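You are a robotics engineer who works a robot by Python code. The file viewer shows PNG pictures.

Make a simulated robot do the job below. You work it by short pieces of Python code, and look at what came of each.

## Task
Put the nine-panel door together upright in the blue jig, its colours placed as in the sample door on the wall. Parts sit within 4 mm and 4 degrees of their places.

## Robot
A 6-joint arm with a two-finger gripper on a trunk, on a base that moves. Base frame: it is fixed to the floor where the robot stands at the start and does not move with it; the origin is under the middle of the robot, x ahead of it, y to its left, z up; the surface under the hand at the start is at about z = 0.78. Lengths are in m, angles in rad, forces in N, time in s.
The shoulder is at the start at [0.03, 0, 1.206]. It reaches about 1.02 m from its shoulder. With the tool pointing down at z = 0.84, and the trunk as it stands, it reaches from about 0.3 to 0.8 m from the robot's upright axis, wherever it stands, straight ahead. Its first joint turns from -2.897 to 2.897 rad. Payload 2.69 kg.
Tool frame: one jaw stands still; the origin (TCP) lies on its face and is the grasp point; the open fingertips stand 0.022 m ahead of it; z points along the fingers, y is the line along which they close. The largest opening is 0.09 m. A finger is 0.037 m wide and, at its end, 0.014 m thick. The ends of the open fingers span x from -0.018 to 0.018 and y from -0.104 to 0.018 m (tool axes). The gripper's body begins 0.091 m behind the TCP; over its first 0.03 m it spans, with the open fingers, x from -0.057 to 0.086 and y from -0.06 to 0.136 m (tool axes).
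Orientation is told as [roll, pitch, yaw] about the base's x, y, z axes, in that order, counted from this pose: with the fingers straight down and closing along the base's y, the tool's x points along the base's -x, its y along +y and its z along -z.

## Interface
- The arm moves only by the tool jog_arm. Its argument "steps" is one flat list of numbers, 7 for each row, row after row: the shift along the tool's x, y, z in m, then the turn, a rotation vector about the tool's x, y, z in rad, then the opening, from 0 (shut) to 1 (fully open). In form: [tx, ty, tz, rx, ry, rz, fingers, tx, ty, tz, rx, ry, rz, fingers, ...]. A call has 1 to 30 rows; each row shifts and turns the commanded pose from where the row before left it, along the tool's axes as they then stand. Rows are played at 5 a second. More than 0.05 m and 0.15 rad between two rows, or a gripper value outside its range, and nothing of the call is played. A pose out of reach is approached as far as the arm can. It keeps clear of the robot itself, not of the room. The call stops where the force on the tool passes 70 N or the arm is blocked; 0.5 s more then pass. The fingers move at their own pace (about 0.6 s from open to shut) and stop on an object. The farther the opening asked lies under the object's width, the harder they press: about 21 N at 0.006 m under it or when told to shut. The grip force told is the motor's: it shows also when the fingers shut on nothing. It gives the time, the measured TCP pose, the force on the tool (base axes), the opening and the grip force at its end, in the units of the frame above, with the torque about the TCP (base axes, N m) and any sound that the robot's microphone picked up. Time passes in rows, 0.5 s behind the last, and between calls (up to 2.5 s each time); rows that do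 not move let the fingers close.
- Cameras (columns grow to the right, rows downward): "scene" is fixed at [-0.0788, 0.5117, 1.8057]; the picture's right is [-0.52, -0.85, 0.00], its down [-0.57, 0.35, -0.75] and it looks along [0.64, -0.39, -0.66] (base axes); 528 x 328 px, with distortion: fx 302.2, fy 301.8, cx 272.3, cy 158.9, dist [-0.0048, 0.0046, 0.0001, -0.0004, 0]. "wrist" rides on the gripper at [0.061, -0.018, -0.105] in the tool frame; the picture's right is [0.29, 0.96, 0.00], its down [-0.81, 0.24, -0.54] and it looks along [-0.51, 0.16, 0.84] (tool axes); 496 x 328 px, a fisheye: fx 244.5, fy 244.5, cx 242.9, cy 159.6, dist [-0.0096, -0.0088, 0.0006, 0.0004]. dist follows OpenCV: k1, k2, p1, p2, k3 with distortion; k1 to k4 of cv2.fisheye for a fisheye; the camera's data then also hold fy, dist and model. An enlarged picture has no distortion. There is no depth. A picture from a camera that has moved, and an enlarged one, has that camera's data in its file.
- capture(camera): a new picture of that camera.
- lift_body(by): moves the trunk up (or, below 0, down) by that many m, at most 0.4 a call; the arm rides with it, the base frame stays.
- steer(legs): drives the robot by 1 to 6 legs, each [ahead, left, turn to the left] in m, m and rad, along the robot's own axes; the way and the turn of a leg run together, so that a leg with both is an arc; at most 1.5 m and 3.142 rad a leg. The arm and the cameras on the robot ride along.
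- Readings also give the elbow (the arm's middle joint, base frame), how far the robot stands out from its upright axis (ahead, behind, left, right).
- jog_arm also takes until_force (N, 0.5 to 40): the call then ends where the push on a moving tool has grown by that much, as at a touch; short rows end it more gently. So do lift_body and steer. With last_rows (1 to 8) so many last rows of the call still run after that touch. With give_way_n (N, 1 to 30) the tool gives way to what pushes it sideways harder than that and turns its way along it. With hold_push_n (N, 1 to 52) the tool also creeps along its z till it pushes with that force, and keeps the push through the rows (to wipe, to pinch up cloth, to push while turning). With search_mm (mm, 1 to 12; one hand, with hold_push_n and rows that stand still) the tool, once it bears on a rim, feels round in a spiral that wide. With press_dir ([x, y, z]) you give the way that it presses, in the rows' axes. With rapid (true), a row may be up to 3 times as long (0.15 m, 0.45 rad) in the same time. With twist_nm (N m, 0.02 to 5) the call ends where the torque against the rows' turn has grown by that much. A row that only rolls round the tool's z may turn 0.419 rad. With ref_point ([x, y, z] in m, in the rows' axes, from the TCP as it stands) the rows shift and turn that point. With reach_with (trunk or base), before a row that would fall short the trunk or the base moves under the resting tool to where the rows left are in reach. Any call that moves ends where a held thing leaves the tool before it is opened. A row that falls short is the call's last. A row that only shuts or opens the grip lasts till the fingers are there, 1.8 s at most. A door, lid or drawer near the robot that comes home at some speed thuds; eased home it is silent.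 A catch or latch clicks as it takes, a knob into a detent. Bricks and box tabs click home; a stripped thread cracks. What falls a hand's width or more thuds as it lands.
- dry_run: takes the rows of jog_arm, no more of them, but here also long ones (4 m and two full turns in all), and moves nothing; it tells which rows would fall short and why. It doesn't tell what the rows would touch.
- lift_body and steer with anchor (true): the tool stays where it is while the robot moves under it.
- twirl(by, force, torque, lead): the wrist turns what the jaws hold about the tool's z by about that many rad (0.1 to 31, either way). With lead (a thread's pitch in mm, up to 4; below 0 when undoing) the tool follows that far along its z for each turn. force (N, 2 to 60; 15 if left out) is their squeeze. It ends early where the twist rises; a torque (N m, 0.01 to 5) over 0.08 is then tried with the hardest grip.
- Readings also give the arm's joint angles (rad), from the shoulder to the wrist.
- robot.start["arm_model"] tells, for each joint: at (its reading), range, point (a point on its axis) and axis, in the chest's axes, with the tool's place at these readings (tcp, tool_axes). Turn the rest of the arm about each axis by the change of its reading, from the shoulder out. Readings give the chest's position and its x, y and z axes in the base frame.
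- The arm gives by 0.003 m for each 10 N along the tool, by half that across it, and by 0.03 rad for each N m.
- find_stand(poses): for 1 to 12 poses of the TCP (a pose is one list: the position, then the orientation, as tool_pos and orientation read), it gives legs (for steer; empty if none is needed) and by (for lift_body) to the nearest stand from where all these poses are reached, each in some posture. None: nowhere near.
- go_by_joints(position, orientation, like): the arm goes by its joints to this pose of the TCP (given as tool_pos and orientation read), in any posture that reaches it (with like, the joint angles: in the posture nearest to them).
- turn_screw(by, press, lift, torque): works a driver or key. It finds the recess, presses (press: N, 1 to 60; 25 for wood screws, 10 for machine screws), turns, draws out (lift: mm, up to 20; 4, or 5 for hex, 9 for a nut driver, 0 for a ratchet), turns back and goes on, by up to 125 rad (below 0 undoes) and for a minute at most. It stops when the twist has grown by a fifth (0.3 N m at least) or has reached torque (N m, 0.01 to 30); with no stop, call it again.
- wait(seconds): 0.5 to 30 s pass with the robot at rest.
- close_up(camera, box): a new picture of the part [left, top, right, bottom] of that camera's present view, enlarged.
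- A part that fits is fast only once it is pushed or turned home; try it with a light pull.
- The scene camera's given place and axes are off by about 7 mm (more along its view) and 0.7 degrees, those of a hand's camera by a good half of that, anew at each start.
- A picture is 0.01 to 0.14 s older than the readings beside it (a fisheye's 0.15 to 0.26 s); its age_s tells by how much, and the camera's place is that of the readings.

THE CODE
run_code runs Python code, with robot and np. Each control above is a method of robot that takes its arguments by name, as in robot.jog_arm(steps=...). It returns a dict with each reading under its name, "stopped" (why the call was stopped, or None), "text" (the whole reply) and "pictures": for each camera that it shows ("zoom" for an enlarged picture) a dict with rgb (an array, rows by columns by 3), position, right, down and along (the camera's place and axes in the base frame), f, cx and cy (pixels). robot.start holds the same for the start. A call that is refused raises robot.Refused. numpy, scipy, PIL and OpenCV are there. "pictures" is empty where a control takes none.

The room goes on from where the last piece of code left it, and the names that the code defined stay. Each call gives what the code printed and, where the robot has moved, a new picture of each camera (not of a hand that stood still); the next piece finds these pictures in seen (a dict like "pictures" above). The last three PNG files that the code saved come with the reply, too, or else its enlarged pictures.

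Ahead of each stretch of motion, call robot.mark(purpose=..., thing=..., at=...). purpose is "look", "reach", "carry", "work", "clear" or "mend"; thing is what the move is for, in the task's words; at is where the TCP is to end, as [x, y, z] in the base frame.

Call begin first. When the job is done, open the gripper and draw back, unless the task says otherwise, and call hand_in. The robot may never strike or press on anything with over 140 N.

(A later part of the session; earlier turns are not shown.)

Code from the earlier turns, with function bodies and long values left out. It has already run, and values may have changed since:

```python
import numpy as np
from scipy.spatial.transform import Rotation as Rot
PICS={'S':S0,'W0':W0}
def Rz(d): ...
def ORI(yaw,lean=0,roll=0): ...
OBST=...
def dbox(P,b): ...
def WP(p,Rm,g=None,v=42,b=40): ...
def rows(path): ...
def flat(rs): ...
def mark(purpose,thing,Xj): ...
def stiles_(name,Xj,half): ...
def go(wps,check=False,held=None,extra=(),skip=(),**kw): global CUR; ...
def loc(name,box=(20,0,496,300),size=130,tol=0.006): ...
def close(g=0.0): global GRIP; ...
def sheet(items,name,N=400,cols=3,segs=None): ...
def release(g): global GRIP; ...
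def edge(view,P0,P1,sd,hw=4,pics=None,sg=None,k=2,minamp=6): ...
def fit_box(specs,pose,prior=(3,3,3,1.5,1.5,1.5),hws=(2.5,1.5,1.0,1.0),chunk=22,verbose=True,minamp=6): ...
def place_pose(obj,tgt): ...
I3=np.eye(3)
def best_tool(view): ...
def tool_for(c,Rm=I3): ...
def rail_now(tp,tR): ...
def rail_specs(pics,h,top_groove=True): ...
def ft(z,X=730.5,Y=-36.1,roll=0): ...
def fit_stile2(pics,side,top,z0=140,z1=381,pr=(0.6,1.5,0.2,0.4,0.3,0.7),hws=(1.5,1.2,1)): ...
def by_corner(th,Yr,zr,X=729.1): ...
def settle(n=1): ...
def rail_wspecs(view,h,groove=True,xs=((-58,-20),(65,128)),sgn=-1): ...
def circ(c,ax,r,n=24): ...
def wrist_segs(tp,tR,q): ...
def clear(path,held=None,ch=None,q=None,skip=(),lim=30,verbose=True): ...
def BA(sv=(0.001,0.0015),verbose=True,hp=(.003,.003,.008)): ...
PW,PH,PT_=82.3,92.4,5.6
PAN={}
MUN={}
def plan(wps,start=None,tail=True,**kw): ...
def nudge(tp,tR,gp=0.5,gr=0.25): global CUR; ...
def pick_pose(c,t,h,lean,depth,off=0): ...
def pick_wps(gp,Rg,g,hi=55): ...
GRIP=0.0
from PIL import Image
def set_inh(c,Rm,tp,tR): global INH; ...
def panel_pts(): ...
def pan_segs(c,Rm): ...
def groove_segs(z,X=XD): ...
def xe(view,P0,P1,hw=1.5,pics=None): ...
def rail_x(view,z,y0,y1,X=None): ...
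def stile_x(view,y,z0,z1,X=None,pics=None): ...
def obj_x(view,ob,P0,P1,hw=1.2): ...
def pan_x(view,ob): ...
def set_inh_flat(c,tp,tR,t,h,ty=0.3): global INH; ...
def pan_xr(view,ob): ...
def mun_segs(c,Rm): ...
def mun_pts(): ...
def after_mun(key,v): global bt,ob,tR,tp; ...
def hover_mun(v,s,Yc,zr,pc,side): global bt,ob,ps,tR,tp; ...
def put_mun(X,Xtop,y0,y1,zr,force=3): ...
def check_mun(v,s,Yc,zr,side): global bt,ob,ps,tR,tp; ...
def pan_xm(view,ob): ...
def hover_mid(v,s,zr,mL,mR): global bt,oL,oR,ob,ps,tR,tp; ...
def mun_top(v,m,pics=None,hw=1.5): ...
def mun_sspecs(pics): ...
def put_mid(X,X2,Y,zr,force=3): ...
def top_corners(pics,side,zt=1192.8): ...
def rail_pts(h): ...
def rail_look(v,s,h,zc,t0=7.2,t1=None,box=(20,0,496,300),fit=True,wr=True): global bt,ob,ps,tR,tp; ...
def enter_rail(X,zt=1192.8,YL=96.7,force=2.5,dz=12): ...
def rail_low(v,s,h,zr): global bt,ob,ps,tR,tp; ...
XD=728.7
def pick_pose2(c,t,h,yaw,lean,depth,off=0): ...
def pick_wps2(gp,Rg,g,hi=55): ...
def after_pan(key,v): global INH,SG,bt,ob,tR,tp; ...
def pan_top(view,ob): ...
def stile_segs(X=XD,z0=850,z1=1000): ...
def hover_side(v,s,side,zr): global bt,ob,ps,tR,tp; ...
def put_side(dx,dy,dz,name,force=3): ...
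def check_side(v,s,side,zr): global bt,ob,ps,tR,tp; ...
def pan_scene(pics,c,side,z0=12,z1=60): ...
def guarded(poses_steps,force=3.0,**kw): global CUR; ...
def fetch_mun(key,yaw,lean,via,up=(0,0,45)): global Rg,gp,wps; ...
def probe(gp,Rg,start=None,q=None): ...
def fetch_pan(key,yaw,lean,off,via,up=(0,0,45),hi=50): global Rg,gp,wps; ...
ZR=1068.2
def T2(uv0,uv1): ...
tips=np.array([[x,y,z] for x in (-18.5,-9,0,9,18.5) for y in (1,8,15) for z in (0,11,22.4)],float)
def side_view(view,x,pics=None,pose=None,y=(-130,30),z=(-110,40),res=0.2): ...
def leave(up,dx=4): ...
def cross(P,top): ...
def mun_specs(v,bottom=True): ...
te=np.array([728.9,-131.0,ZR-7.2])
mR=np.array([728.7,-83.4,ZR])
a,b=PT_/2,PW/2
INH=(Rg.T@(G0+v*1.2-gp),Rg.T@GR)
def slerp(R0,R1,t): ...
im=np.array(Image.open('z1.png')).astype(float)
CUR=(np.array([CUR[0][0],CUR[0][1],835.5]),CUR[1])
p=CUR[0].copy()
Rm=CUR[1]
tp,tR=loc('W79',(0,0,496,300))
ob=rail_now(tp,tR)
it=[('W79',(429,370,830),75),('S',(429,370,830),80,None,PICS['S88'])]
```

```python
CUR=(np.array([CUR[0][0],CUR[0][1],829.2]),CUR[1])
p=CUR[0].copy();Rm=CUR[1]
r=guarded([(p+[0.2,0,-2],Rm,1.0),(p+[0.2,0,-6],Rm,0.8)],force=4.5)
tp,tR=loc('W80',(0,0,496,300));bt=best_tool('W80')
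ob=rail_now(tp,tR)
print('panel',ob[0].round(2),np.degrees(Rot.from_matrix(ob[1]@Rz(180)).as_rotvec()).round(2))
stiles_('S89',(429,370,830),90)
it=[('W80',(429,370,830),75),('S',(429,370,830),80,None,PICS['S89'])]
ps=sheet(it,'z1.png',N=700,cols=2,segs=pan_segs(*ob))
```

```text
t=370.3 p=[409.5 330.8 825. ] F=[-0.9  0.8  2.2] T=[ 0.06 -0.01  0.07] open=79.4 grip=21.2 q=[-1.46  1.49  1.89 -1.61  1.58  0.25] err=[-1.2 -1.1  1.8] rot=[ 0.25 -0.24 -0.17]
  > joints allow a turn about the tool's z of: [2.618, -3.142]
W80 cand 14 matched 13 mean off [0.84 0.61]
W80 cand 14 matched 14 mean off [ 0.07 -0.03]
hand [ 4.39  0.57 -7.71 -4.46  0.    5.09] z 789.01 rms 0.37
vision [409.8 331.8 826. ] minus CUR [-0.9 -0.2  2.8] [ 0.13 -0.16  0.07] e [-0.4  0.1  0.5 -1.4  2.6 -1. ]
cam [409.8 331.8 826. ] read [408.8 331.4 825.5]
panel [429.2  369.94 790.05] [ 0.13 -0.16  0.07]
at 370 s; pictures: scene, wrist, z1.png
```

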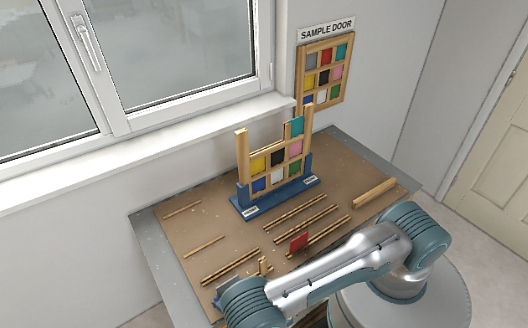

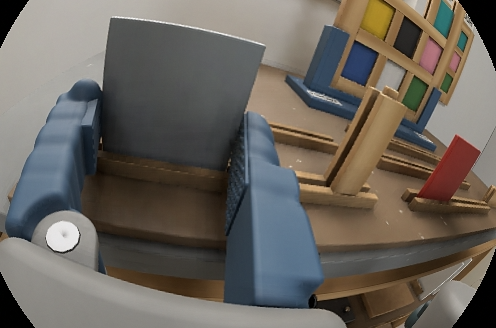

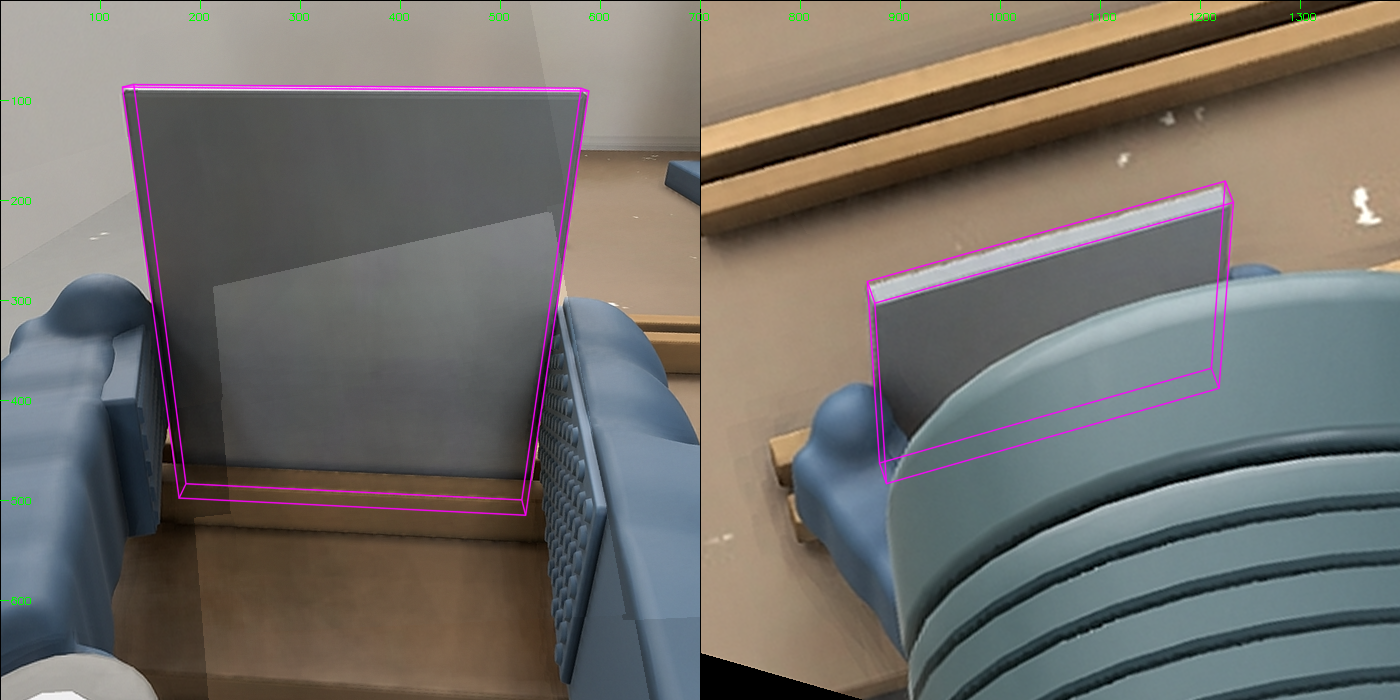

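```python
CUR=(CUR[0]+[0,0,1.5],CUR[1]);nudge(*bt,0.5,0.3)
PAN['grey']=np.array([429.0,370.2,789.6]);OBST['p_grey']=((420,328.5,789),(438,412,882.5))
gp,Rg=pick_pose2(PAN['grey'],PT_,PH,90,5,10,-8);p0,R0_=CUR
hov=gp+[-10,0,45]
wps=[WP(p0+R0_[:,1]*3-R0_[:,2]*1+[0,0,1],R0_,v=6,b=1.5),WP(p0+R0_[:,1]*4-R0_[:,2]*38+[0,0,6],R0_,v=24,b=14),WP([378,340,905],slerp(R0_,Rg,0.22),g=0.45,b=40),WP([405,355,965],slerp(R0_,Rg,0.7),b=40),WP(hov+[0,0,22],Rg,b=10,v=30),WP(hov,Rg,v=9)]
GRIP0=GRIP;GRIP=1.0
P=go(wps,check=True,w=0.146);Q=clear(P,verbose=False)
both=np.r_[tips,tips*[1,-1,1]-[0,90,10]]
for x,q in zip(P,Q):
    Tt=x[0]+both@x[1].T;print(x[0].round(0),round(x[2],2),q.round(2),'tips to panel',dbox(Tt,((426,329,789),(432,411.4,882))).min().round(1))
print(robot.dry_run(steps=flat(rows(P)))['text']);GRIP=GRIP0
Image.fromarray(seen['scene']['rgb'][:10,:10]).save('z1.png')
```

```text
rows 20
ikerr 0.0001 qmin [-1.55  0.62  1.89 -1.62  0.28 -0.97] qmax [-0.89  1.49  2.12  0.23  1.58  0.28] dq 0.31 {('fing', 'bench'): (19, 0), ('fing', 'p_grey'): (8, 0), ('tip', 'bench'): (18, 0), ('tip', 'p_grey'): (-1, 0)}
[410. 332. 825.] 1.0 [-1.46  1.49  1.89 -1.62  1.58  0.24] tips to panel 1.0
[402. 330. 827.] 1.0 [-1.48  1.49  1.9  -1.6   1.57  0.25] tips to panel 3.6
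[379. 332. 831.] 1.0 [-1.54  1.47  1.91 -1.54  1.55  0.25] tips to panel 24.3
[373. 335. 851.] 0.86 [-1.55  1.38  1.97 -1.48  1.46  0.27] tips to panel 23.3
[375. 337. 874.] 0.68 [-1.53  1.26  2.02 -1.44  1.37  0.28] tips to panel 16.9
[378. 339. 896.] 0.52 [-1.51  1.14  2.06 -1.4   1.27  0.27] tips to panel 18.7
[381. 341. 911.] 0.45 [-1.48  1.04  2.09 -1.36  1.17  0.26] tips to panel 31.0
[385. 344. 920.] 0.45 [-1.44  0.96  2.1  -1.31  1.08  0.25] tips to panel 31.4
[388. 346. 928.] 0.45 [-1.39  0.89  2.11 -1.26  0.99  0.22] tips to panel 33.5
[392. 348. 937.] 0.45 [-1.34  0.82  2.11 -1.19  0.89  0.19] tips to panel 37.4
[396. 350. 946.] 0.45 [-1.29  0.75  2.12 -1.11  0.8   0.13] tips to panel 42.9
[400. 352. 954.] 0.45 [-1.23  0.7   2.12 -1.01  0.72  0.06] tips to panel 49.6
[404. 354. 961.] 0.45 [-1.17  0.65  2.12 -0.89  0.63 -0.03] tips to panel 55.5
[407. 356. 960.] 0.45 [-1.11  0.62  2.12 -0.75  0.55 -0.13] tips to panel 55.0
[410. 358. 954.] 0.45 [-1.05  0.62  2.12 -0.57  0.46 -0.26] tips to panel 50.0
[412. 360. 948.] 0.45 [-0.99  0.62  2.12 -0.34  0.38 -0.46] tips to panel 45.1
[415. 361. 943.] 0.45 [-0.92  0.63  2.12 -0.03  0.34 -0.73] tips to panel 39.0
[416. 362. 935.] 0.45 [-0.89  0.65  2.12  0.19  0.32 -0.93] tips to panel 30.8
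[416. 362. 924.] 0.45 [-0.89  0.67  2.12  0.22  0.29 -0.95] tips to panel 21.4
[416. 362. 918.] 0.45 [-0.89  0.69  2.11  0.23  0.28 -0.96] tips to panel 15.8
[416. 362. 917.] 0.45 [-0.89  0.69  2.11  0.23  0.28 -0.97] tips to panel 15.4
every row is in reach
at 370 s; pictures: scene, wrist, z1.png
```

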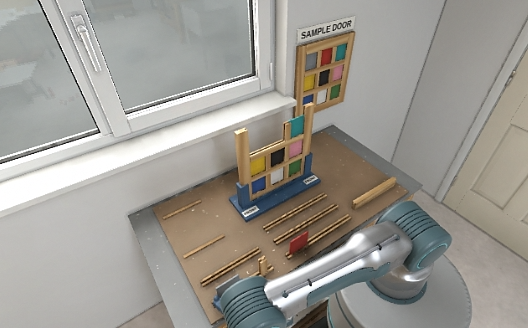

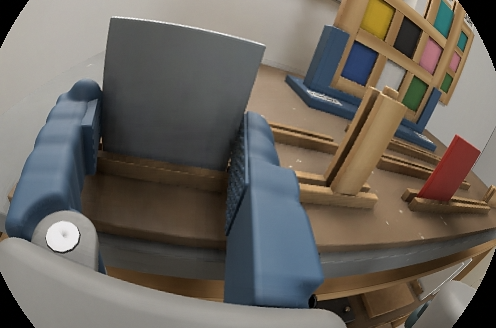

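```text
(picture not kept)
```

```python
mark('mend','grey panel',gp)
release(1.0)
tp,tR=loc('W81',(0,0,496,300))
stiles_('S90',(429,370,830),90)
o=(np.array([429.0,370,789.6]),I3)
for nm in ('S89','S90'):
    print(nm,[edge('S',o[0]+[x,y0,PH-.4],o[0]+[x,y1,PH-.4],(1,0,0),hw=6,k=1,pics=PICS[nm]) for x in (2.8,) for y0,y1 in ((-38,-10),(10,38))],[edge('S',o[0]+[0,y,PH-4],o[0]+[0,y,PH-14],(0,1,0),hw=5,k=2,pics=PICS[nm]) for y in (-b,b)])
it=[('W81',(429,370,830),75),('S',(429,370,830),80,None,PICS['S90'])]
ps=sheet(it,'z1.png',N=700,cols=2,segs=pan_segs(*o))
```

```text
t=370.9 p=[411.3 331.  824. ] F=[-0.1  0.6  0.2] T=[-0.01  0.   -0.01] open=90.1 grip=0.1 q=[-1.46  1.49  1.89 -1.61  1.57  0.24] err=[ 1.3 -0.8 -1.2] rot=[-0.3   0.25  0.09]
  > mean force: [-0.2, 0.2, 0.96]
  > joints allow a turn about the tool's z of: [2.618, -3.142]
W81 cand 13 matched 13 mean off [ 2.96 -1.36]
W81 cand 14 matched 14 mean off [ 0.06 -0.  ]
hand [ 4.4   0.61 -7.76 -4.44 -0.01  5.17] z 789.08 rms 0.37
vision [410.1 332.2 824.1] minus CUR [ 0.1  0.4 -1.1] [-0.25  0.1   0.07] e [-0.4 -0.4 -0.7  2.4 -0.4 -0.9]
S89 [[(-0.6, -54)], [(-5.7, 62)]] [[(-0.95, -26), (0.05, 9)], [(-0.15, 19), (1.05, -6)]]
S90 [[(-5.4, 60)], [(-5.45, 69)]] [[(-0.05, -30), (1.1, 10)], [(0.75, 20)]]
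at 371 s; pictures: scene, wrist, z1.png
```

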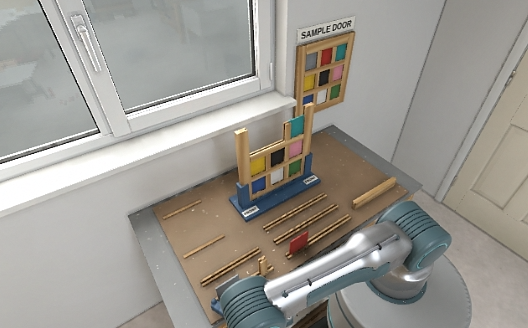

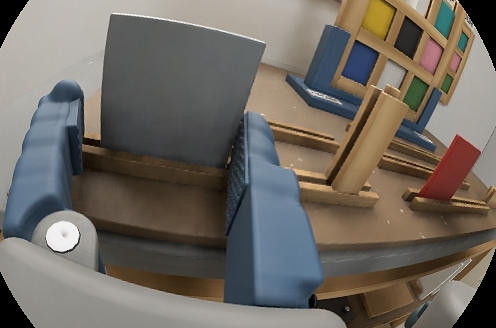

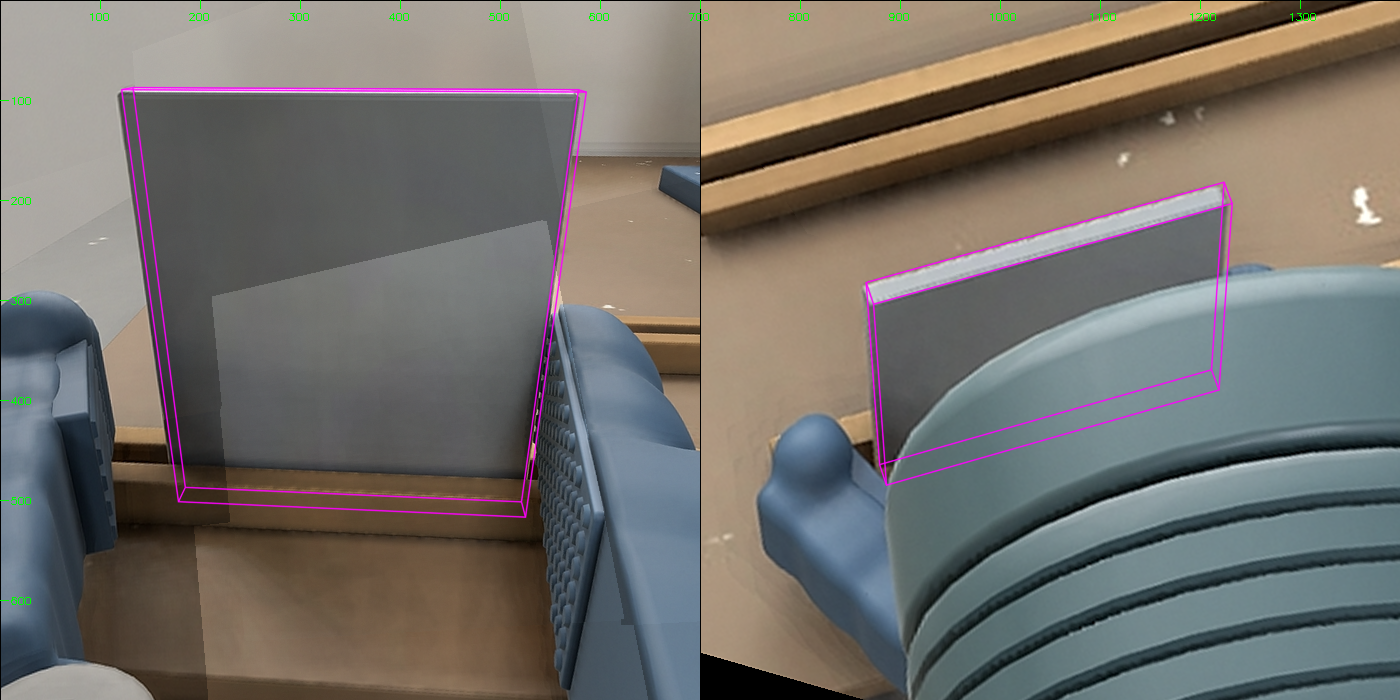

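```python
PAN['grey']=np.array([429.0,370.7,789.6])
gp,Rg=pick_pose2(PAN['grey'],PT_,PH,90,5,10,-8);p0,R0_=CUR
wps=[WP(p0+R0_[:,1]*3-R0_[:,2]*1+[0,0,1.5],R0_,v=6,b=1.5),WP(p0+R0_[:,1]*4-R0_[:,2]*48+[0,0,7],R0_,v=24,b=14),WP([370,340,905],slerp(R0_,Rg,0.22),g=0.4,b=40),WP([402,355,965],slerp(R0_,Rg,0.7),b=40),
     WP(gp+[-12,0,55],Rg,b=12,v=30),WP(gp+[-11,0,24],Rg,v=18,b=6),WP(gp+[-4,0,6],Rg,v=12,b=3),WP(gp,Rg,v=6)]
P=go(wps,check=True,w=0.14)
r=go(wps,w=0.14);r=close()
after_pan('grey','W82');pan_top('W82',ob);pan_xm('W82',ob)
ps=sheet([('W82',PAN['grey']+[0,-20,70],55)],'z1.png',N=700,cols=1,segs=pan_segs(*ob))
hp,hR=tool_for([XD+0.3,50.5,ZR+3.7]);p0=CUR[0];print(hp)
wps=[WP(p0+[0,0,18],CUR[1],v=12,b=5),WP(p0+[2,-3,140],CUR[1],v=42,b=35),WP([540,130,1160],hR,b=70),WP([650,32,hp[2]+36],hR,b=45),WP(hp+[-3,-7,32],hR,b=22),WP(hp+[0,0,8],hR,v=20,b=4),WP(hp,hR,v=6)]
P=go(wps,check=True,held=panel_pts());clear(P+[(hp+[0,11,-11],hR)],held=panel_pts(),lim=45);
```

```text
rows 23
ikerr 0.0001 qmin [-1.59  0.63  1.89 -1.62  0.21 -1.06] qmax [-0.87  1.49  2.12  0.31  1.58  0.28] dq 0.33 {('fing', 'bench'): (19, 0), ('fing', 'p_grey'): (-7, 23), ('tip', 'bench'): (18, 0), ('tip', 'p_grey'): (-5, 23)}
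t=375.9 p=[426.2 362.3 872.1] F=[ 0.8 -0.2 -0.3] T=[ 0.03  0.03 -0.04] open=36.5 grip=0.1 q=[-0.88  0.8   2.08  0.28  0.21 -1.02] err=[-0.1 -0.4  0.1] rot=[-0.13  0.17 -0.02]
  > joints allow a turn about the tool's z of: [4.014, -1.92]
t=376.9 p=[426.  362.5 871.8] F=[-0.8  0.1  0.6] T=[-0.05  0.    0.  ] open=5.9 grip=20.3 q=[-0.88  0.8   2.07  0.28  0.21 -1.02] err=[-0.3 -0.2 -0.2] rot=[-0.13  0.11 -0.02]
  > mean force: [-0.17, -0.17, 0.03]
  > joints allow a turn about the tool's z of: [4.014, -1.92]
too few 2
too few 2
hand [ 4.4   0.61 -7.77 -4.44 -0.01  5.17] z 789.08 rms 0.37
vision [427.  362.9 871.1] minus CUR [ 0.7  0.2 -0.9] [-0.34  0.09 -0.05] e [0. 0. 0. 0. 0. 0.]
cam [427.  362.9 871.1] read [426.5 362.  872.6]
face y was 0.54
INH [-1.4  -2.32 82.64]
top -Y [[(-0.15, 88), (0.4, 26)], [(-0.2, -16), (1.1, -9)]] top +Y [[(-0.15, -26), (0.2, 28)], [(-0.75, 11), (-0.4, -16)]]
 ends [(0.55, 17), (1.3, 22)] [(2.1, -7)]
near edge low (0.3, 43) high (0.35, 58) top near (-0.15, 67) top far (0.2, 28) (-0.4, -15)
 ends [(0.55, 17), (0.8, -12), (1.3, 22)] [(2.1, -7)]
[ 727.1381   42.233  1154.1524]
rows 21
ikerr 0.0000 qmin [-0.87  0.22  1.4   0.09  0.21 -1.61] qmax [-0.07  0.8   2.14  0.3   1.17 -0.9 ] dq 0.15 {('held', 'bench'): (1, 0), ('held', 'stileL'): (4, 19), ('held', 'door'): (3, 21)}
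ikerr 0.0000 qmin [-0.87  0.22  1.4   0.09  0.21 -1.61] qmax [-0.07  0.8   2.14  0.3   1.17 -0.9 ] dq 0.15 {('held', 'bench'): (1, 0), ('fing', 'stileL'): (25, 22), ('held', 'stileL'): (-7, 22), ('held', 'door'): (-8, 22), ('tip', 'stileL'): (22, 22)}
at 377 s; pictures: scene, wrist, z1.png
```

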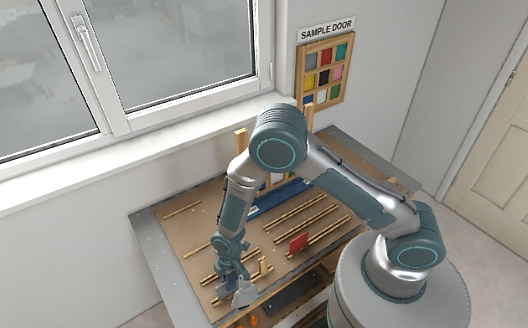

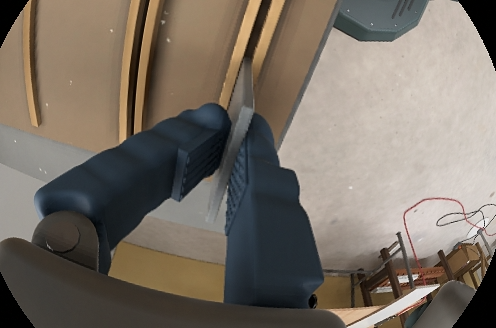

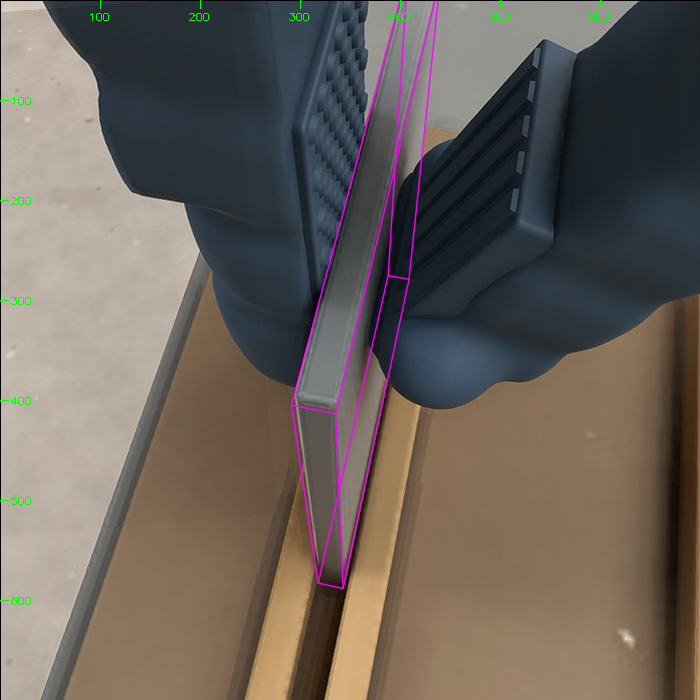

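```python
INH=(INH[0]+CUR[1].T@[0,0.7,0],INH[1])
hp,hR=tool_for([XD+0.3,50.0,ZR+3.7])
wps=[WP(p0+[0,0,18],CUR[1],v=12,b=5),WP(p0+[2,-3,140],CUR[1],v=42,b=35),WP([540,130,1160],hR,b=70),WP([650,30,hp[2]+36],hR,b=45),WP(hp+[-3,-7,32],hR,b=22),WP(hp+[0,0,8],hR,v=20,b=4),WP(hp,hR,v=6)]
mark('carry','grey panel',hp+[0,11,-11])
r=go(wps)
hover_side('W83','S91',1,ZR);pan_xm('W83',ob)
rail_x('W83',ZR,-15,3)
print('scene edge',[edge('S',ob[0]+[-2.8,-b,z0],ob[0]+[-2.8,-b,z0+25],(0,1,0),hw=3,k=2,pics=PICS['S91'],minamp=4) for z0 in (3,30)])
```

```text
t=381.5 p=[ 727.8   40.4 1153.8] F=[ 0.1 -0.9  0.8] T=[0.   0.   0.03] open=5.9 grip=20.3 q=[-0.09  0.58  1.44  0.09  1.12 -1.59] err=[ 0.6 -0.6 -0.4] rot=[-0.3  -0.13  0.3 ]
  > joints allow a turn about the tool's z of: [4.538, -1.396]
W83 cand 25 matched 24 mean off [1.27 0.18]
W83 cand 25 matched 24 mean off [ 0.01 -0.01]
hand [ 4.41  0.6  -7.76 -4.45 -0.01  5.18] z 789.07 rms 0.37
vision [ 728.2   41.  1154.1] minus CUR [ 1.1  0.  -0.1] [-0.3  -0.08  0.27] e [-1.2 -0.4 -0.8  0.8  0.3  0.7]
cam [ 728.2   41.  1154.1] read [ 728.3   39.9 1154.6]
panel [ 730.13   49.59 1071.76] [-0.3  -0.08  0.27]
top -Y [[(-0.2, 74), (0.4, 34)], [(-0.6, 19), (-0.15, -17)]] top +Y [[(-0.4, 80), (0.2, 43)], [(-0.75, 33), (0.65, -40)]]
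 ends [(0.7, 32), (1.5, -16)] []
rail 5 -20 [(-0.3, 60), (-0.2, -67), (-0.45, 70), (0.5, -54)]
rail -20 -50 [(-0.3, 66), (-0.15, -69), (-0.5, 65), (0.5, -36)]
rail -50 -80 [(-0.25, 34), (-0.15, -32), (-0.25, 32), (0.2, 11)]
stile 96.1 1166.2 1188.2 [(0.1, -37), (-0.55, 42), (-0.3, 53), (1.4, -82)]
stile 96.1 1188.2 1213.2 [(-1.9, -10), (-0.55, 13), (-0.25, 18), (1.35, -86)]
near edge low (0.3, -36) high (0.15, -62) top near (-0.2, 55) top far (-0.4, 76) (0.65, -47)
 ends [(0.7, 32), (1.5, -16), (1.85, 8)] []
rail -15 3 [(-0.25, 59), (-0.2, -67), (-0.45, 71), (0.5, -61)]
scene edge [[(0.3, 4), (1.15, -8)], [(0.2, 5), (1.4, -10)]]
at 382 s; pictures: scene, wrist, z1.png, z2.png
```

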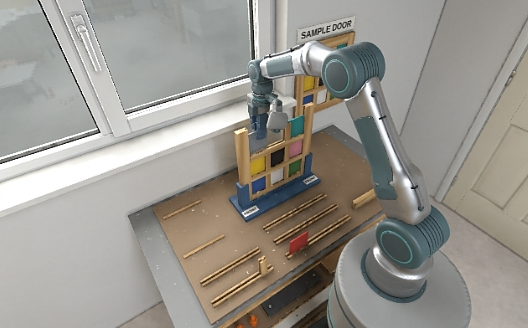

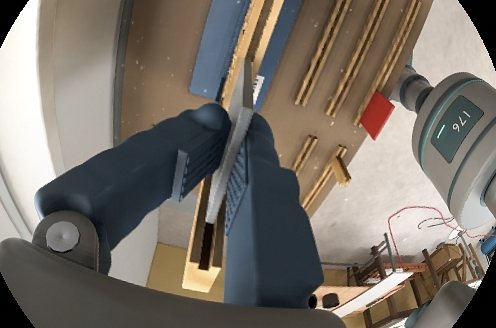

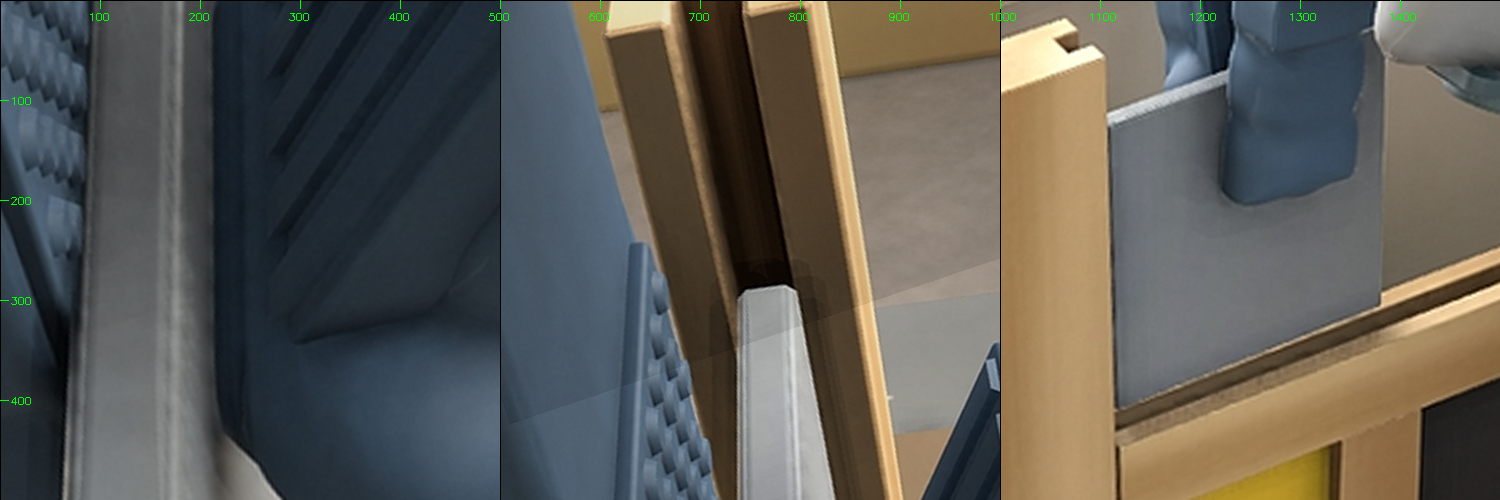

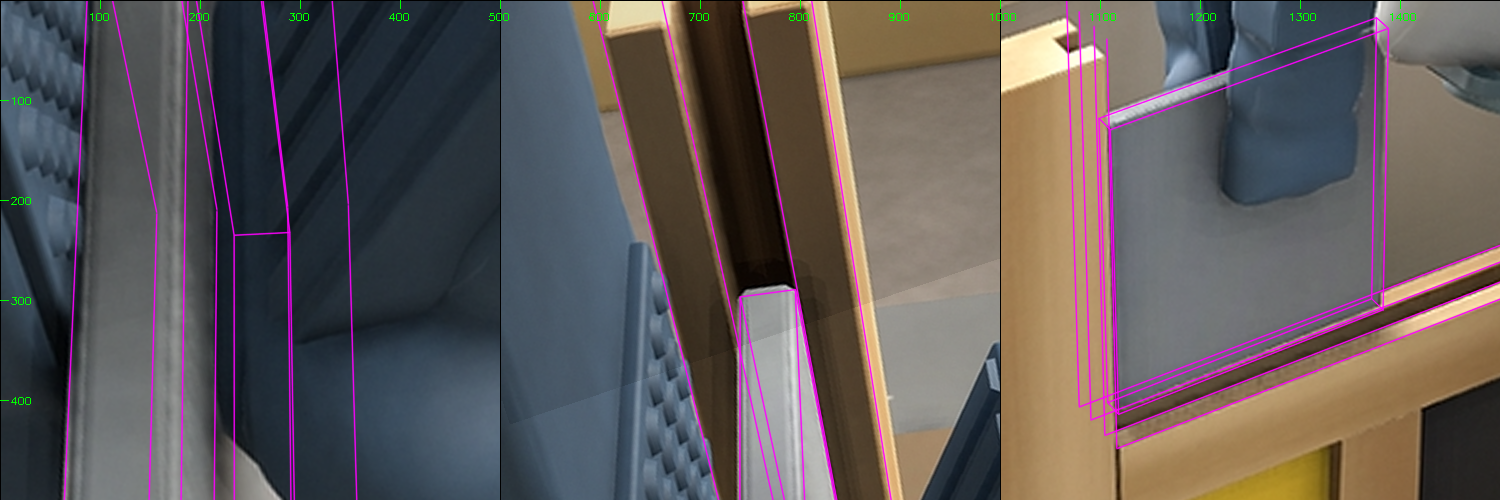

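```python
ob=(np.array([729.95,50.3,1072.0]),ob[1]);y0=50.3
T=[place_pose(ob,(np.array(c),I3)) for c in ([728.5,y0,ZR+2],[728.5,y0,ZR-3],[728.5,y0,ZR-5.6],[728.55,61.0,ZR-5.8],[728.55,61.0,ZR-8])]
r=guarded([(*T[0],1.3),(*T[1],1.8),(*T[2],3),(*T[3],2),(*T[4],1.1)],force=3.5)
check_side('W84','S92',1,ZR)
print('scene edge',[edge('S',np.array([728.9-2.8,61-b,ZR+z0]),np.array([728.9-2.8,61-b,ZR+z0+25]),(0,1,0),hw=4,k=2,pics=PICS['S92'],minamp=4) for z0 in (3,25)])
```

```text
t=384.8 p=[ 725.6   52.4 1142.3] F=[ 1.1 -0.8  1.9] T=[-0.04 -0.01  0.02] open=5.9 grip=19.7 q=[-0.1   0.6   1.46  0.1   1.09 -1.58] err=[-0.2  1.1 -0. ] rot=[ 0.09  0.02 -0.04]
  > joints allow a turn about the tool's z of: [4.538, -1.396]
W84 cand 25 matched 24 mean off [ 1.93 -0.07]
W84 cand 25 matched 24 mean off [ 0.   -0.01]
hand [ 4.43  0.59 -7.77 -4.47 -0.    5.18] z 789.08 rms 0.37
vision [ 726.7   51.7 1142.9] minus CUR [0.9 0.4 0.6] [0.04 0.02 0.07] e [-1.3 -1.2 -0.8  2.3  1.4 -1. ]
cam [ 726.7   51.7 1142.9] read [ 726.1   51.9 1143.1]
panel [ 728.16   61.29 1060.77] [ 0.36  0.1  -0.26]
scene edge [[(-0.95, 5), (0.15, -12)], [(-0.95, 4), (0.15, -9)]]
at 385 s; pictures: scene, wrist, z1.png
```

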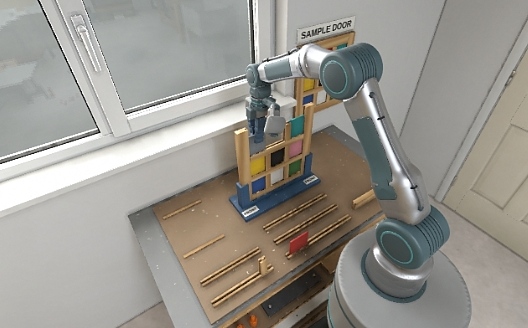

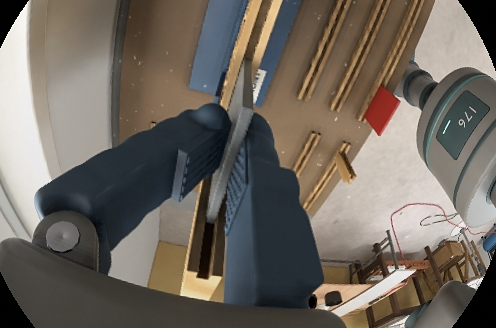

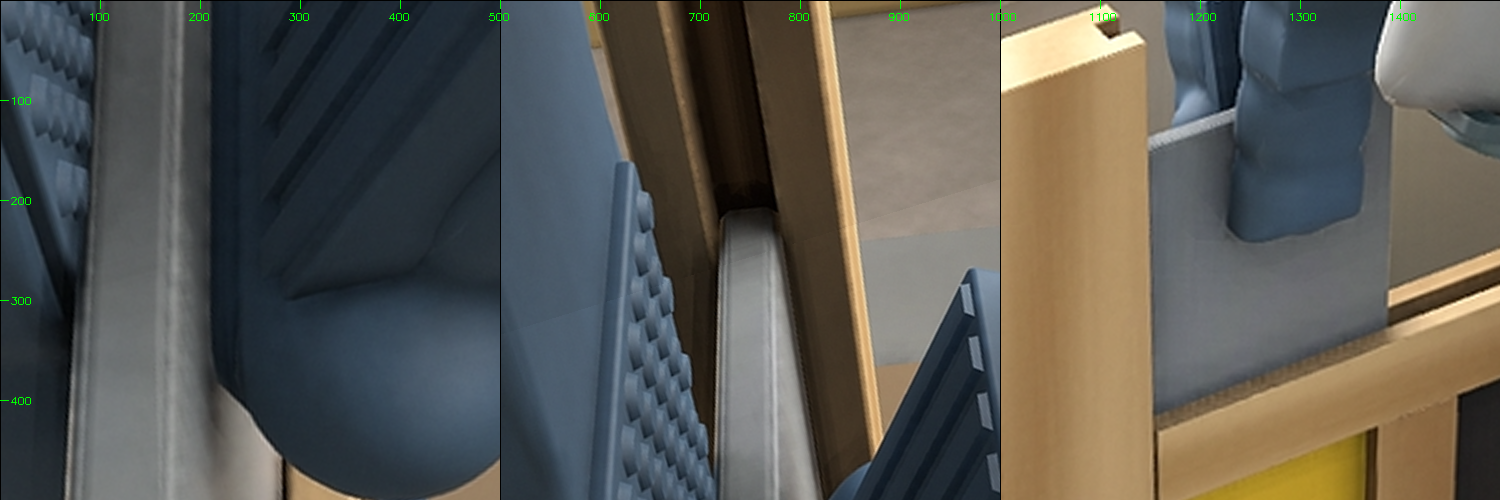

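```python
OBST['row']=((726,19,ZR-7),(733,103,ZR+85.5));gy=np.array([728.6,61.2,ZR-7.2])
P=fetch_mun((1,0),90,-7,[[590,50,1200],[445,205,1010]],up=(0,-3,68))
assert cross(P,ZR+85.5)>15 and len(P)<=31
mark('clear','grey panel',wps[1]['p'])
release(0.24)
mark('reach','muntin',gp)
r=go(wps);r=close()
del OBST['m10']
tp,tR=loc('W85');bt=best_tool('W85')
ob=fit_box(mun_specs('W85'),(MUN[(1,0)],I3),prior=(1,1,0.3,0.15,0.5,0.5),hws=(1.2,0.8,0.7),chunk=20)
set_inh(*ob,tp,tR);nudge(*bt,0.7,0.3)
stiles_('S93',(729,-35,ZR+40),120)
it=[('W85',MUN[(1,0)]+[0,0,65],28),('S',(XD,-35,ZR+40),130,None,PICS['S93'])]
ps=sheet(it,'z1.png',N=700,cols=2,segs=mun_segs(*ob)+pan_segs(gy,I3)+pan_segs(te,I3)+mun_segs(mR,I3))
hp,hR=tool_for([XD-0.2,2.4,ZR+9.5]);p0=CUR[0]
wps=[WP(p0+[0,0,14],CUR[1],v=14,b=5),WP(p0+[2,-3,130],CUR[1],v=42,b=35),WP([530,70,1150],hR,b=70),WP([635,-4,hp[2]+40],hR,b=45),WP(hp+[-2,-4,34],hR,b=25),WP(hp+[0,0,8],hR,v=22,b=4),WP(hp,hR,v=6)]
P=go(wps,check=True,held=mun_pts());print(hp)
```

```text
rows 20
ikerr 0.0001 qmin [-0.77  0.23  1.39 -0.41  0.23 -1.58] qmax [-0.09  0.76  2.29  0.1   1.22 -0.47] dq 0.15 {('fing', 'stileL'): (27, 0), ('fing', 'row'): (-1, 0), ('tip', 'stileL'): (24, 0), ('tip', 'row'): (1, 0), ('tip', 'm10'): (1, 20), ('fing', 'm10'): (-1, 20)}
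tips over the top by 26.5
t=385.5 p=[ 725.5   52.4 1141.8] F=[0.4 1.  0.1] T=[-0.03  0.    0.  ] open=21.9 grip=0.1 q=[-0.1   0.6   1.46  0.1   1.09 -1.58] err=[-0.3  1.1 -0.5] rot=[ 0.09  0.08 -0.03]
  > mean force: [0.2, 0.14, 0.68]
  > joints allow a turn about the tool's z of: [4.538, -1.396]
t=389.7 p=[419.6 234.8 872.3] F=[-0.1 -0.1 -0.6] T=[ 0.03  0.01 -0.02] open=36.0 grip=0.2 q=[-0.76  0.75  2.25 -0.4   0.23 -0.48] err=[-0.2 -0.3 -0.9] rot=[ 0.12  0.17 -0.11]
  > joints allow a turn about the tool's z of: [3.491, -2.443]
t=390.5 p=[420.  235.  872.1] F=[-0.3 -0.5  0.3] T=[0.01 0.08 0.  ] open=18.8 grip=21.1 q=[-0.76  0.75  2.25 -0.39  0.24 -0.48] err=[ 0.2 -0.2 -1.1] rot=[ 0.12  0.17 -0.11]
  > mean force: [0.07, -0.07, 0.13]
  > joints allow a turn about the tool's z of: [3.491, -2.443]
W85 cand 15 matched 14 mean off [1.19 0.47]
W85 cand 14 matched 14 mean off [0. 0.]
hand [ 4.44  0.59 -7.77 -4.47  0.01  5.22] z 789.08 rms 0.37
vision [420.7 234.6 873.2] minus CUR [ 0.9 -0.6 -0. ] [ 0.04  0.2  -0.07] e [-0.5 -0.4 -0.1  0.3  2.4 -1. ]
cam [420.7 234.6 873.2] read [420.5 234.7 873. ]
shift [ 0.18  0.04 -0.15] +- [0.17 0.14 0.26] rot [ 0.07 -0.14 -0.08] +- [0.1  0.16 0.4 ]
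 res {0: (1, 0.21), 1: (1, -0.39), 2: (4, -0.22), 3: (4, -0.02), 4: (4, 0.23), 5: (1, -0.11), 6: (1, 0.06), 7: (1, -0.01), 8: (1, 0.01), 9: (1, -0.01), 10: (1, -0.04)}
INH [-9.31 -9.36 71.1 ]
rows 19
ikerr 0.0000 qmin [-0.75  0.21  1.43 -0.4   0.24 -1.49] qmax [-0.09  0.75  2.28 -0.13  1.16 -0.49] dq 0.15 {('held', 'bench'): (7, 0), ('held', 'row'): (7, 19), ('fing', 'row'): (5, 18), ('tip', 'row'): (7, 17), ('held', 'door'): (3, 19)}
[ 719.5737    1.8684 1149.4639]
at 391 s; pictures: scene, wrist, z1.png
```

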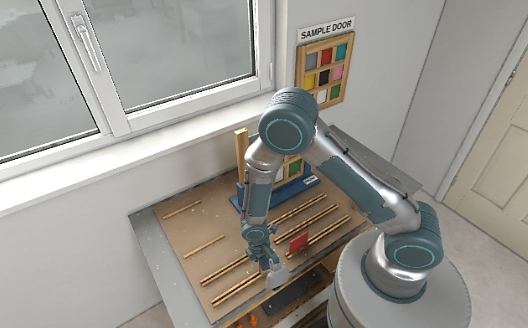

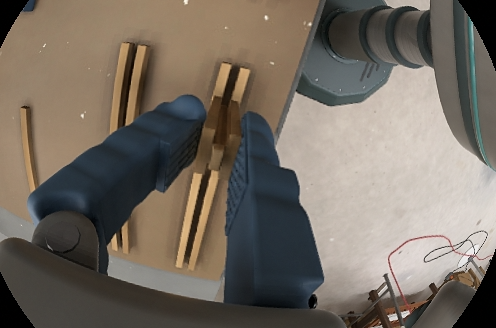

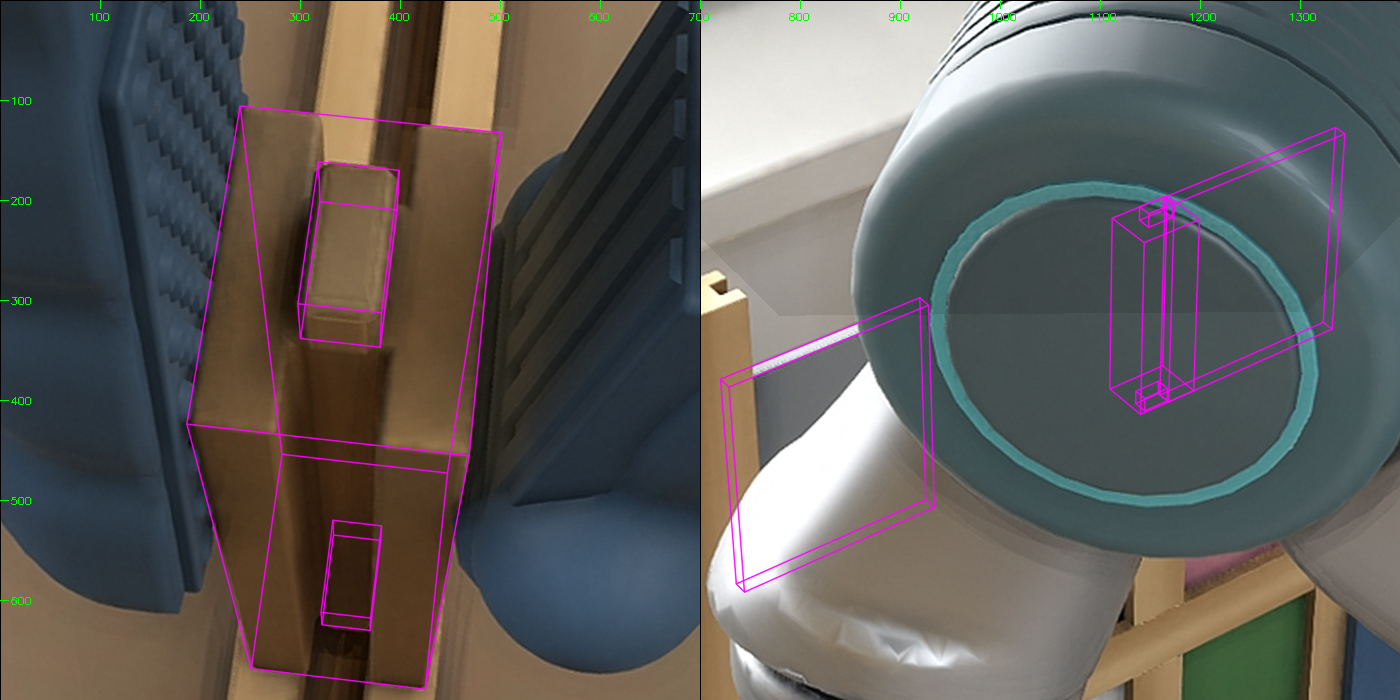

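```python
mark('carry','muntin',hp+[0,11,-9.5])
r=go(wps)
hover_mun('W86','S94',2.4,ZR,gy,1)
mun_top('W86',mR);o_=rail_now(tp,tR);print(o_[0].round(2),np.degrees(Rot.from_matrix(o_[1]).as_rotvec()).round(2))
```

```text
t=394.7 p=[ 718.9    2.5 1150.2] F=[ 0.5  0.3 -0.4] T=[ 0.04 -0.   -0.05] open=18.8 grip=21.2 q=[-0.1   0.57  1.48 -0.14  1.1  -1.46] err=[-0.6  0.6  0.7] rot=[-0.13 -0.24 -0.11]
  > joints allow a turn about the tool's z of: [4.363, -1.396]
W86 cand 26 matched 25 mean off [ 0.62 -0.45]
W86 cand 26 matched 25 mean off [-0.02  0.02]
hand [ 4.43  0.6  -7.77 -4.46  0.03  5.22] z 789.07 rms 0.38
vision [ 719.3    2.6 1150.4] minus CUR [-0.3  0.7  0.9] [-0.19 -0.22 -0.02] e [ 0.1  1.   0.5 -0.3  1.3  1.4]
cam [ 719.3    2.6 1150.4] read [ 719.5    2.2 1151.1]
muntin [ 728.32    2.93 1078.46] [ 728.19    3.23 1158.06] [-0.21 -0.1  -0.12]
rail -35 -15 [(-0.4, 46), (-0.25, -72), (-0.5, 64), (-0.3, -85)]
rail -65 -35 [(-0.4, 61), (-0.25, -72), (-0.5, 67), (-0.35, -92)]
panel top 23 40 [[(-0.55, -38), (-0.15, 47)], [(1.1, -132), (1.55, 58)]]
panel top 40 61 [[(-0.75, 80), (-0.15, 56)], [(0.9, -118), (1.35, 35)]]
panel top 61 82 [[(-0.75, 101), (-0.15, 53)], []]
panel top 82 99 [[(-0.75, 71), (-0.1, 43)], []]
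panel end [(0.9, 31), (1.7, 15)]
muntin top [728.7 -83.4] [(-0.75, -36), (-0.6, -111)] [[(-1.45, 95)], [], [(-0.1, -40)], [(-0.05, -38)]]
[ 728.51    2.88 1078.65] [-0.19 -0.22 -0.02]
at 395 s; pictures: scene, wrist, z1.png, z2.png
```

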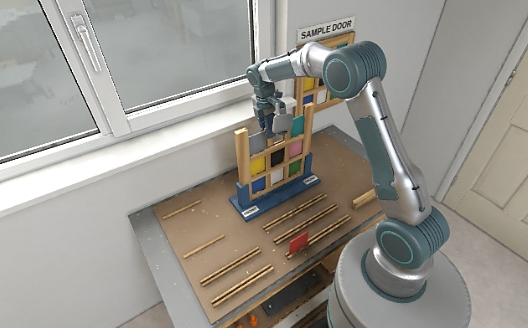

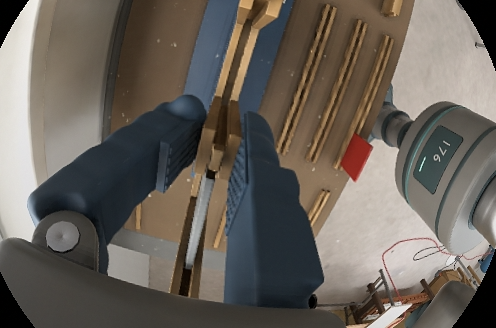

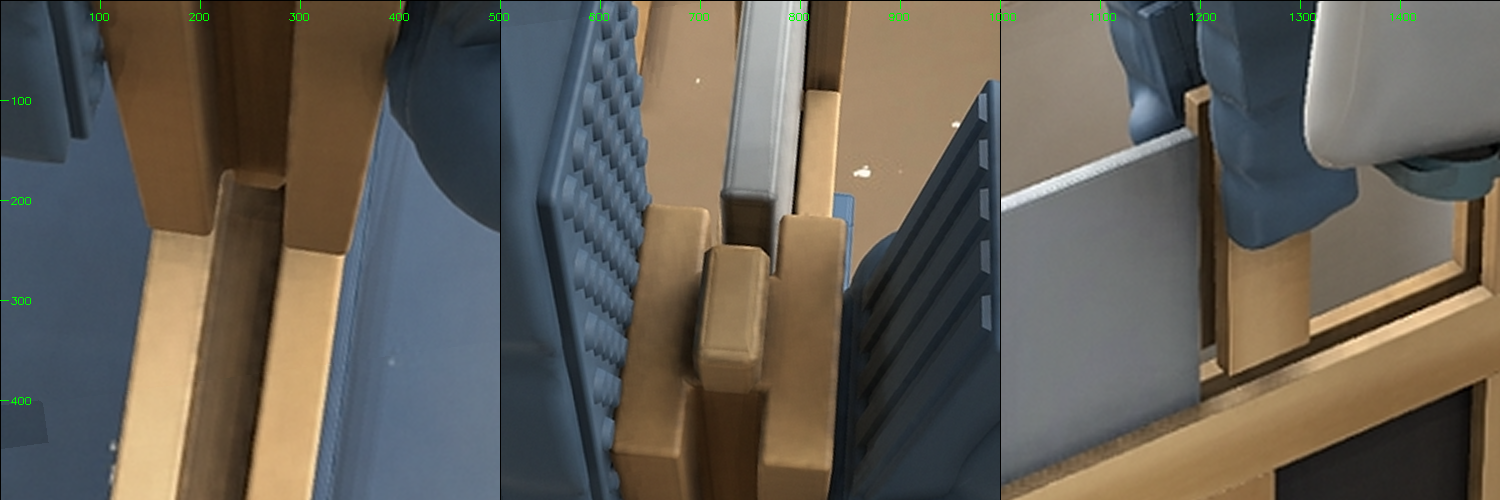

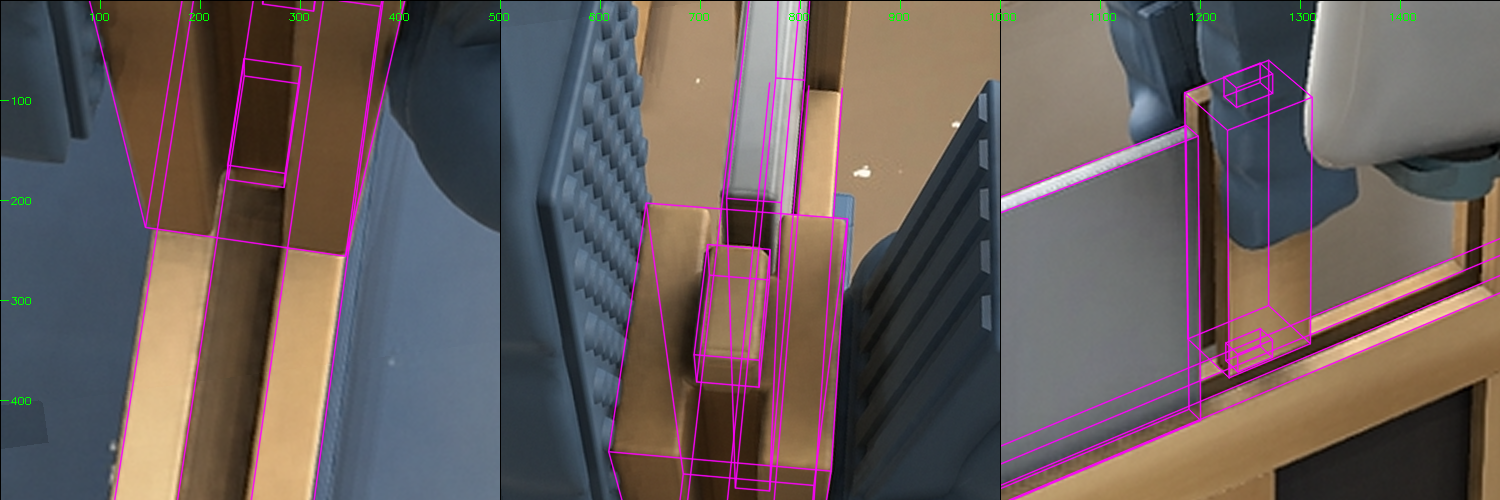

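```python
r=put_mun(728.4,728.25,2.95,13.3,ZR,force=3.5)
check_mun('W87','S95',13,ZR,1)
for yaw,lean in ((90,-15),(90,-20),(90,-12),(-90,-20)):
    print(yaw,lean,probe(*pick_pose2(PAN['red'],PT_,PH,yaw,lean,10,0),start=(np.array([600,10,1200.]),ORI(yaw,lean))))
```

```text
t=397.7 p=[ 719.    12.5 1139.4] F=[-0.5 -0.1  0.6] T=[-0.01 -0.01  0.01] open=18.8 grip=21.1 q=[-0.12  0.58  1.49 -0.14  1.08 -1.44] err=[-0.6  0.6  1. ] rot=[-0.34 -0.23 -0.23]
  > joints allow a turn about the tool's z of: [4.363, -1.571]
W87 cand 28 matched 27 mean off [ 1.62 -0.36]
W87 cand 28 matched 27 mean off [-0.    0.01]
hand [ 4.43  0.59 -7.76 -4.46  0.04  5.24] z 789.06 rms 0.38
vision [ 719.4   12.9 1141.1] minus CUR [-0.2  0.9  2.7] [-0.41 -0.2  -0.17] e [-0.5 -0.2 -0.5  0.7  1.9 -1.4]
cam [ 719.4   12.9 1141.1] read [ 719.6   12.2 1140.3]
muntin [ 728.35   13.32 1069.25] [ 728.3    13.51 1148.85]
90 -15 (array([-0.45,  0.75,  2.41, -1.24,  0.25,  0.07]), np.float64(0.19), np.float64(0.25))
90 -20 (array([-0.51,  0.77,  2.38, -1.16,  0.34,  0.03]), np.float64(0.16), np.float64(0.34))
90 -12 (array([-0.42,  0.74,  2.43, -1.32,  0.2 ,  0.11]), np.float64(0.21), np.float64(0.2))
-90 -20 (array([-0.02,  0.76,  2.46,  1.75,  0.36, -0.24]), np.float64(0.25), np.float64(0.35))
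at 398 s; pictures: scene, wrist, z1.png
```

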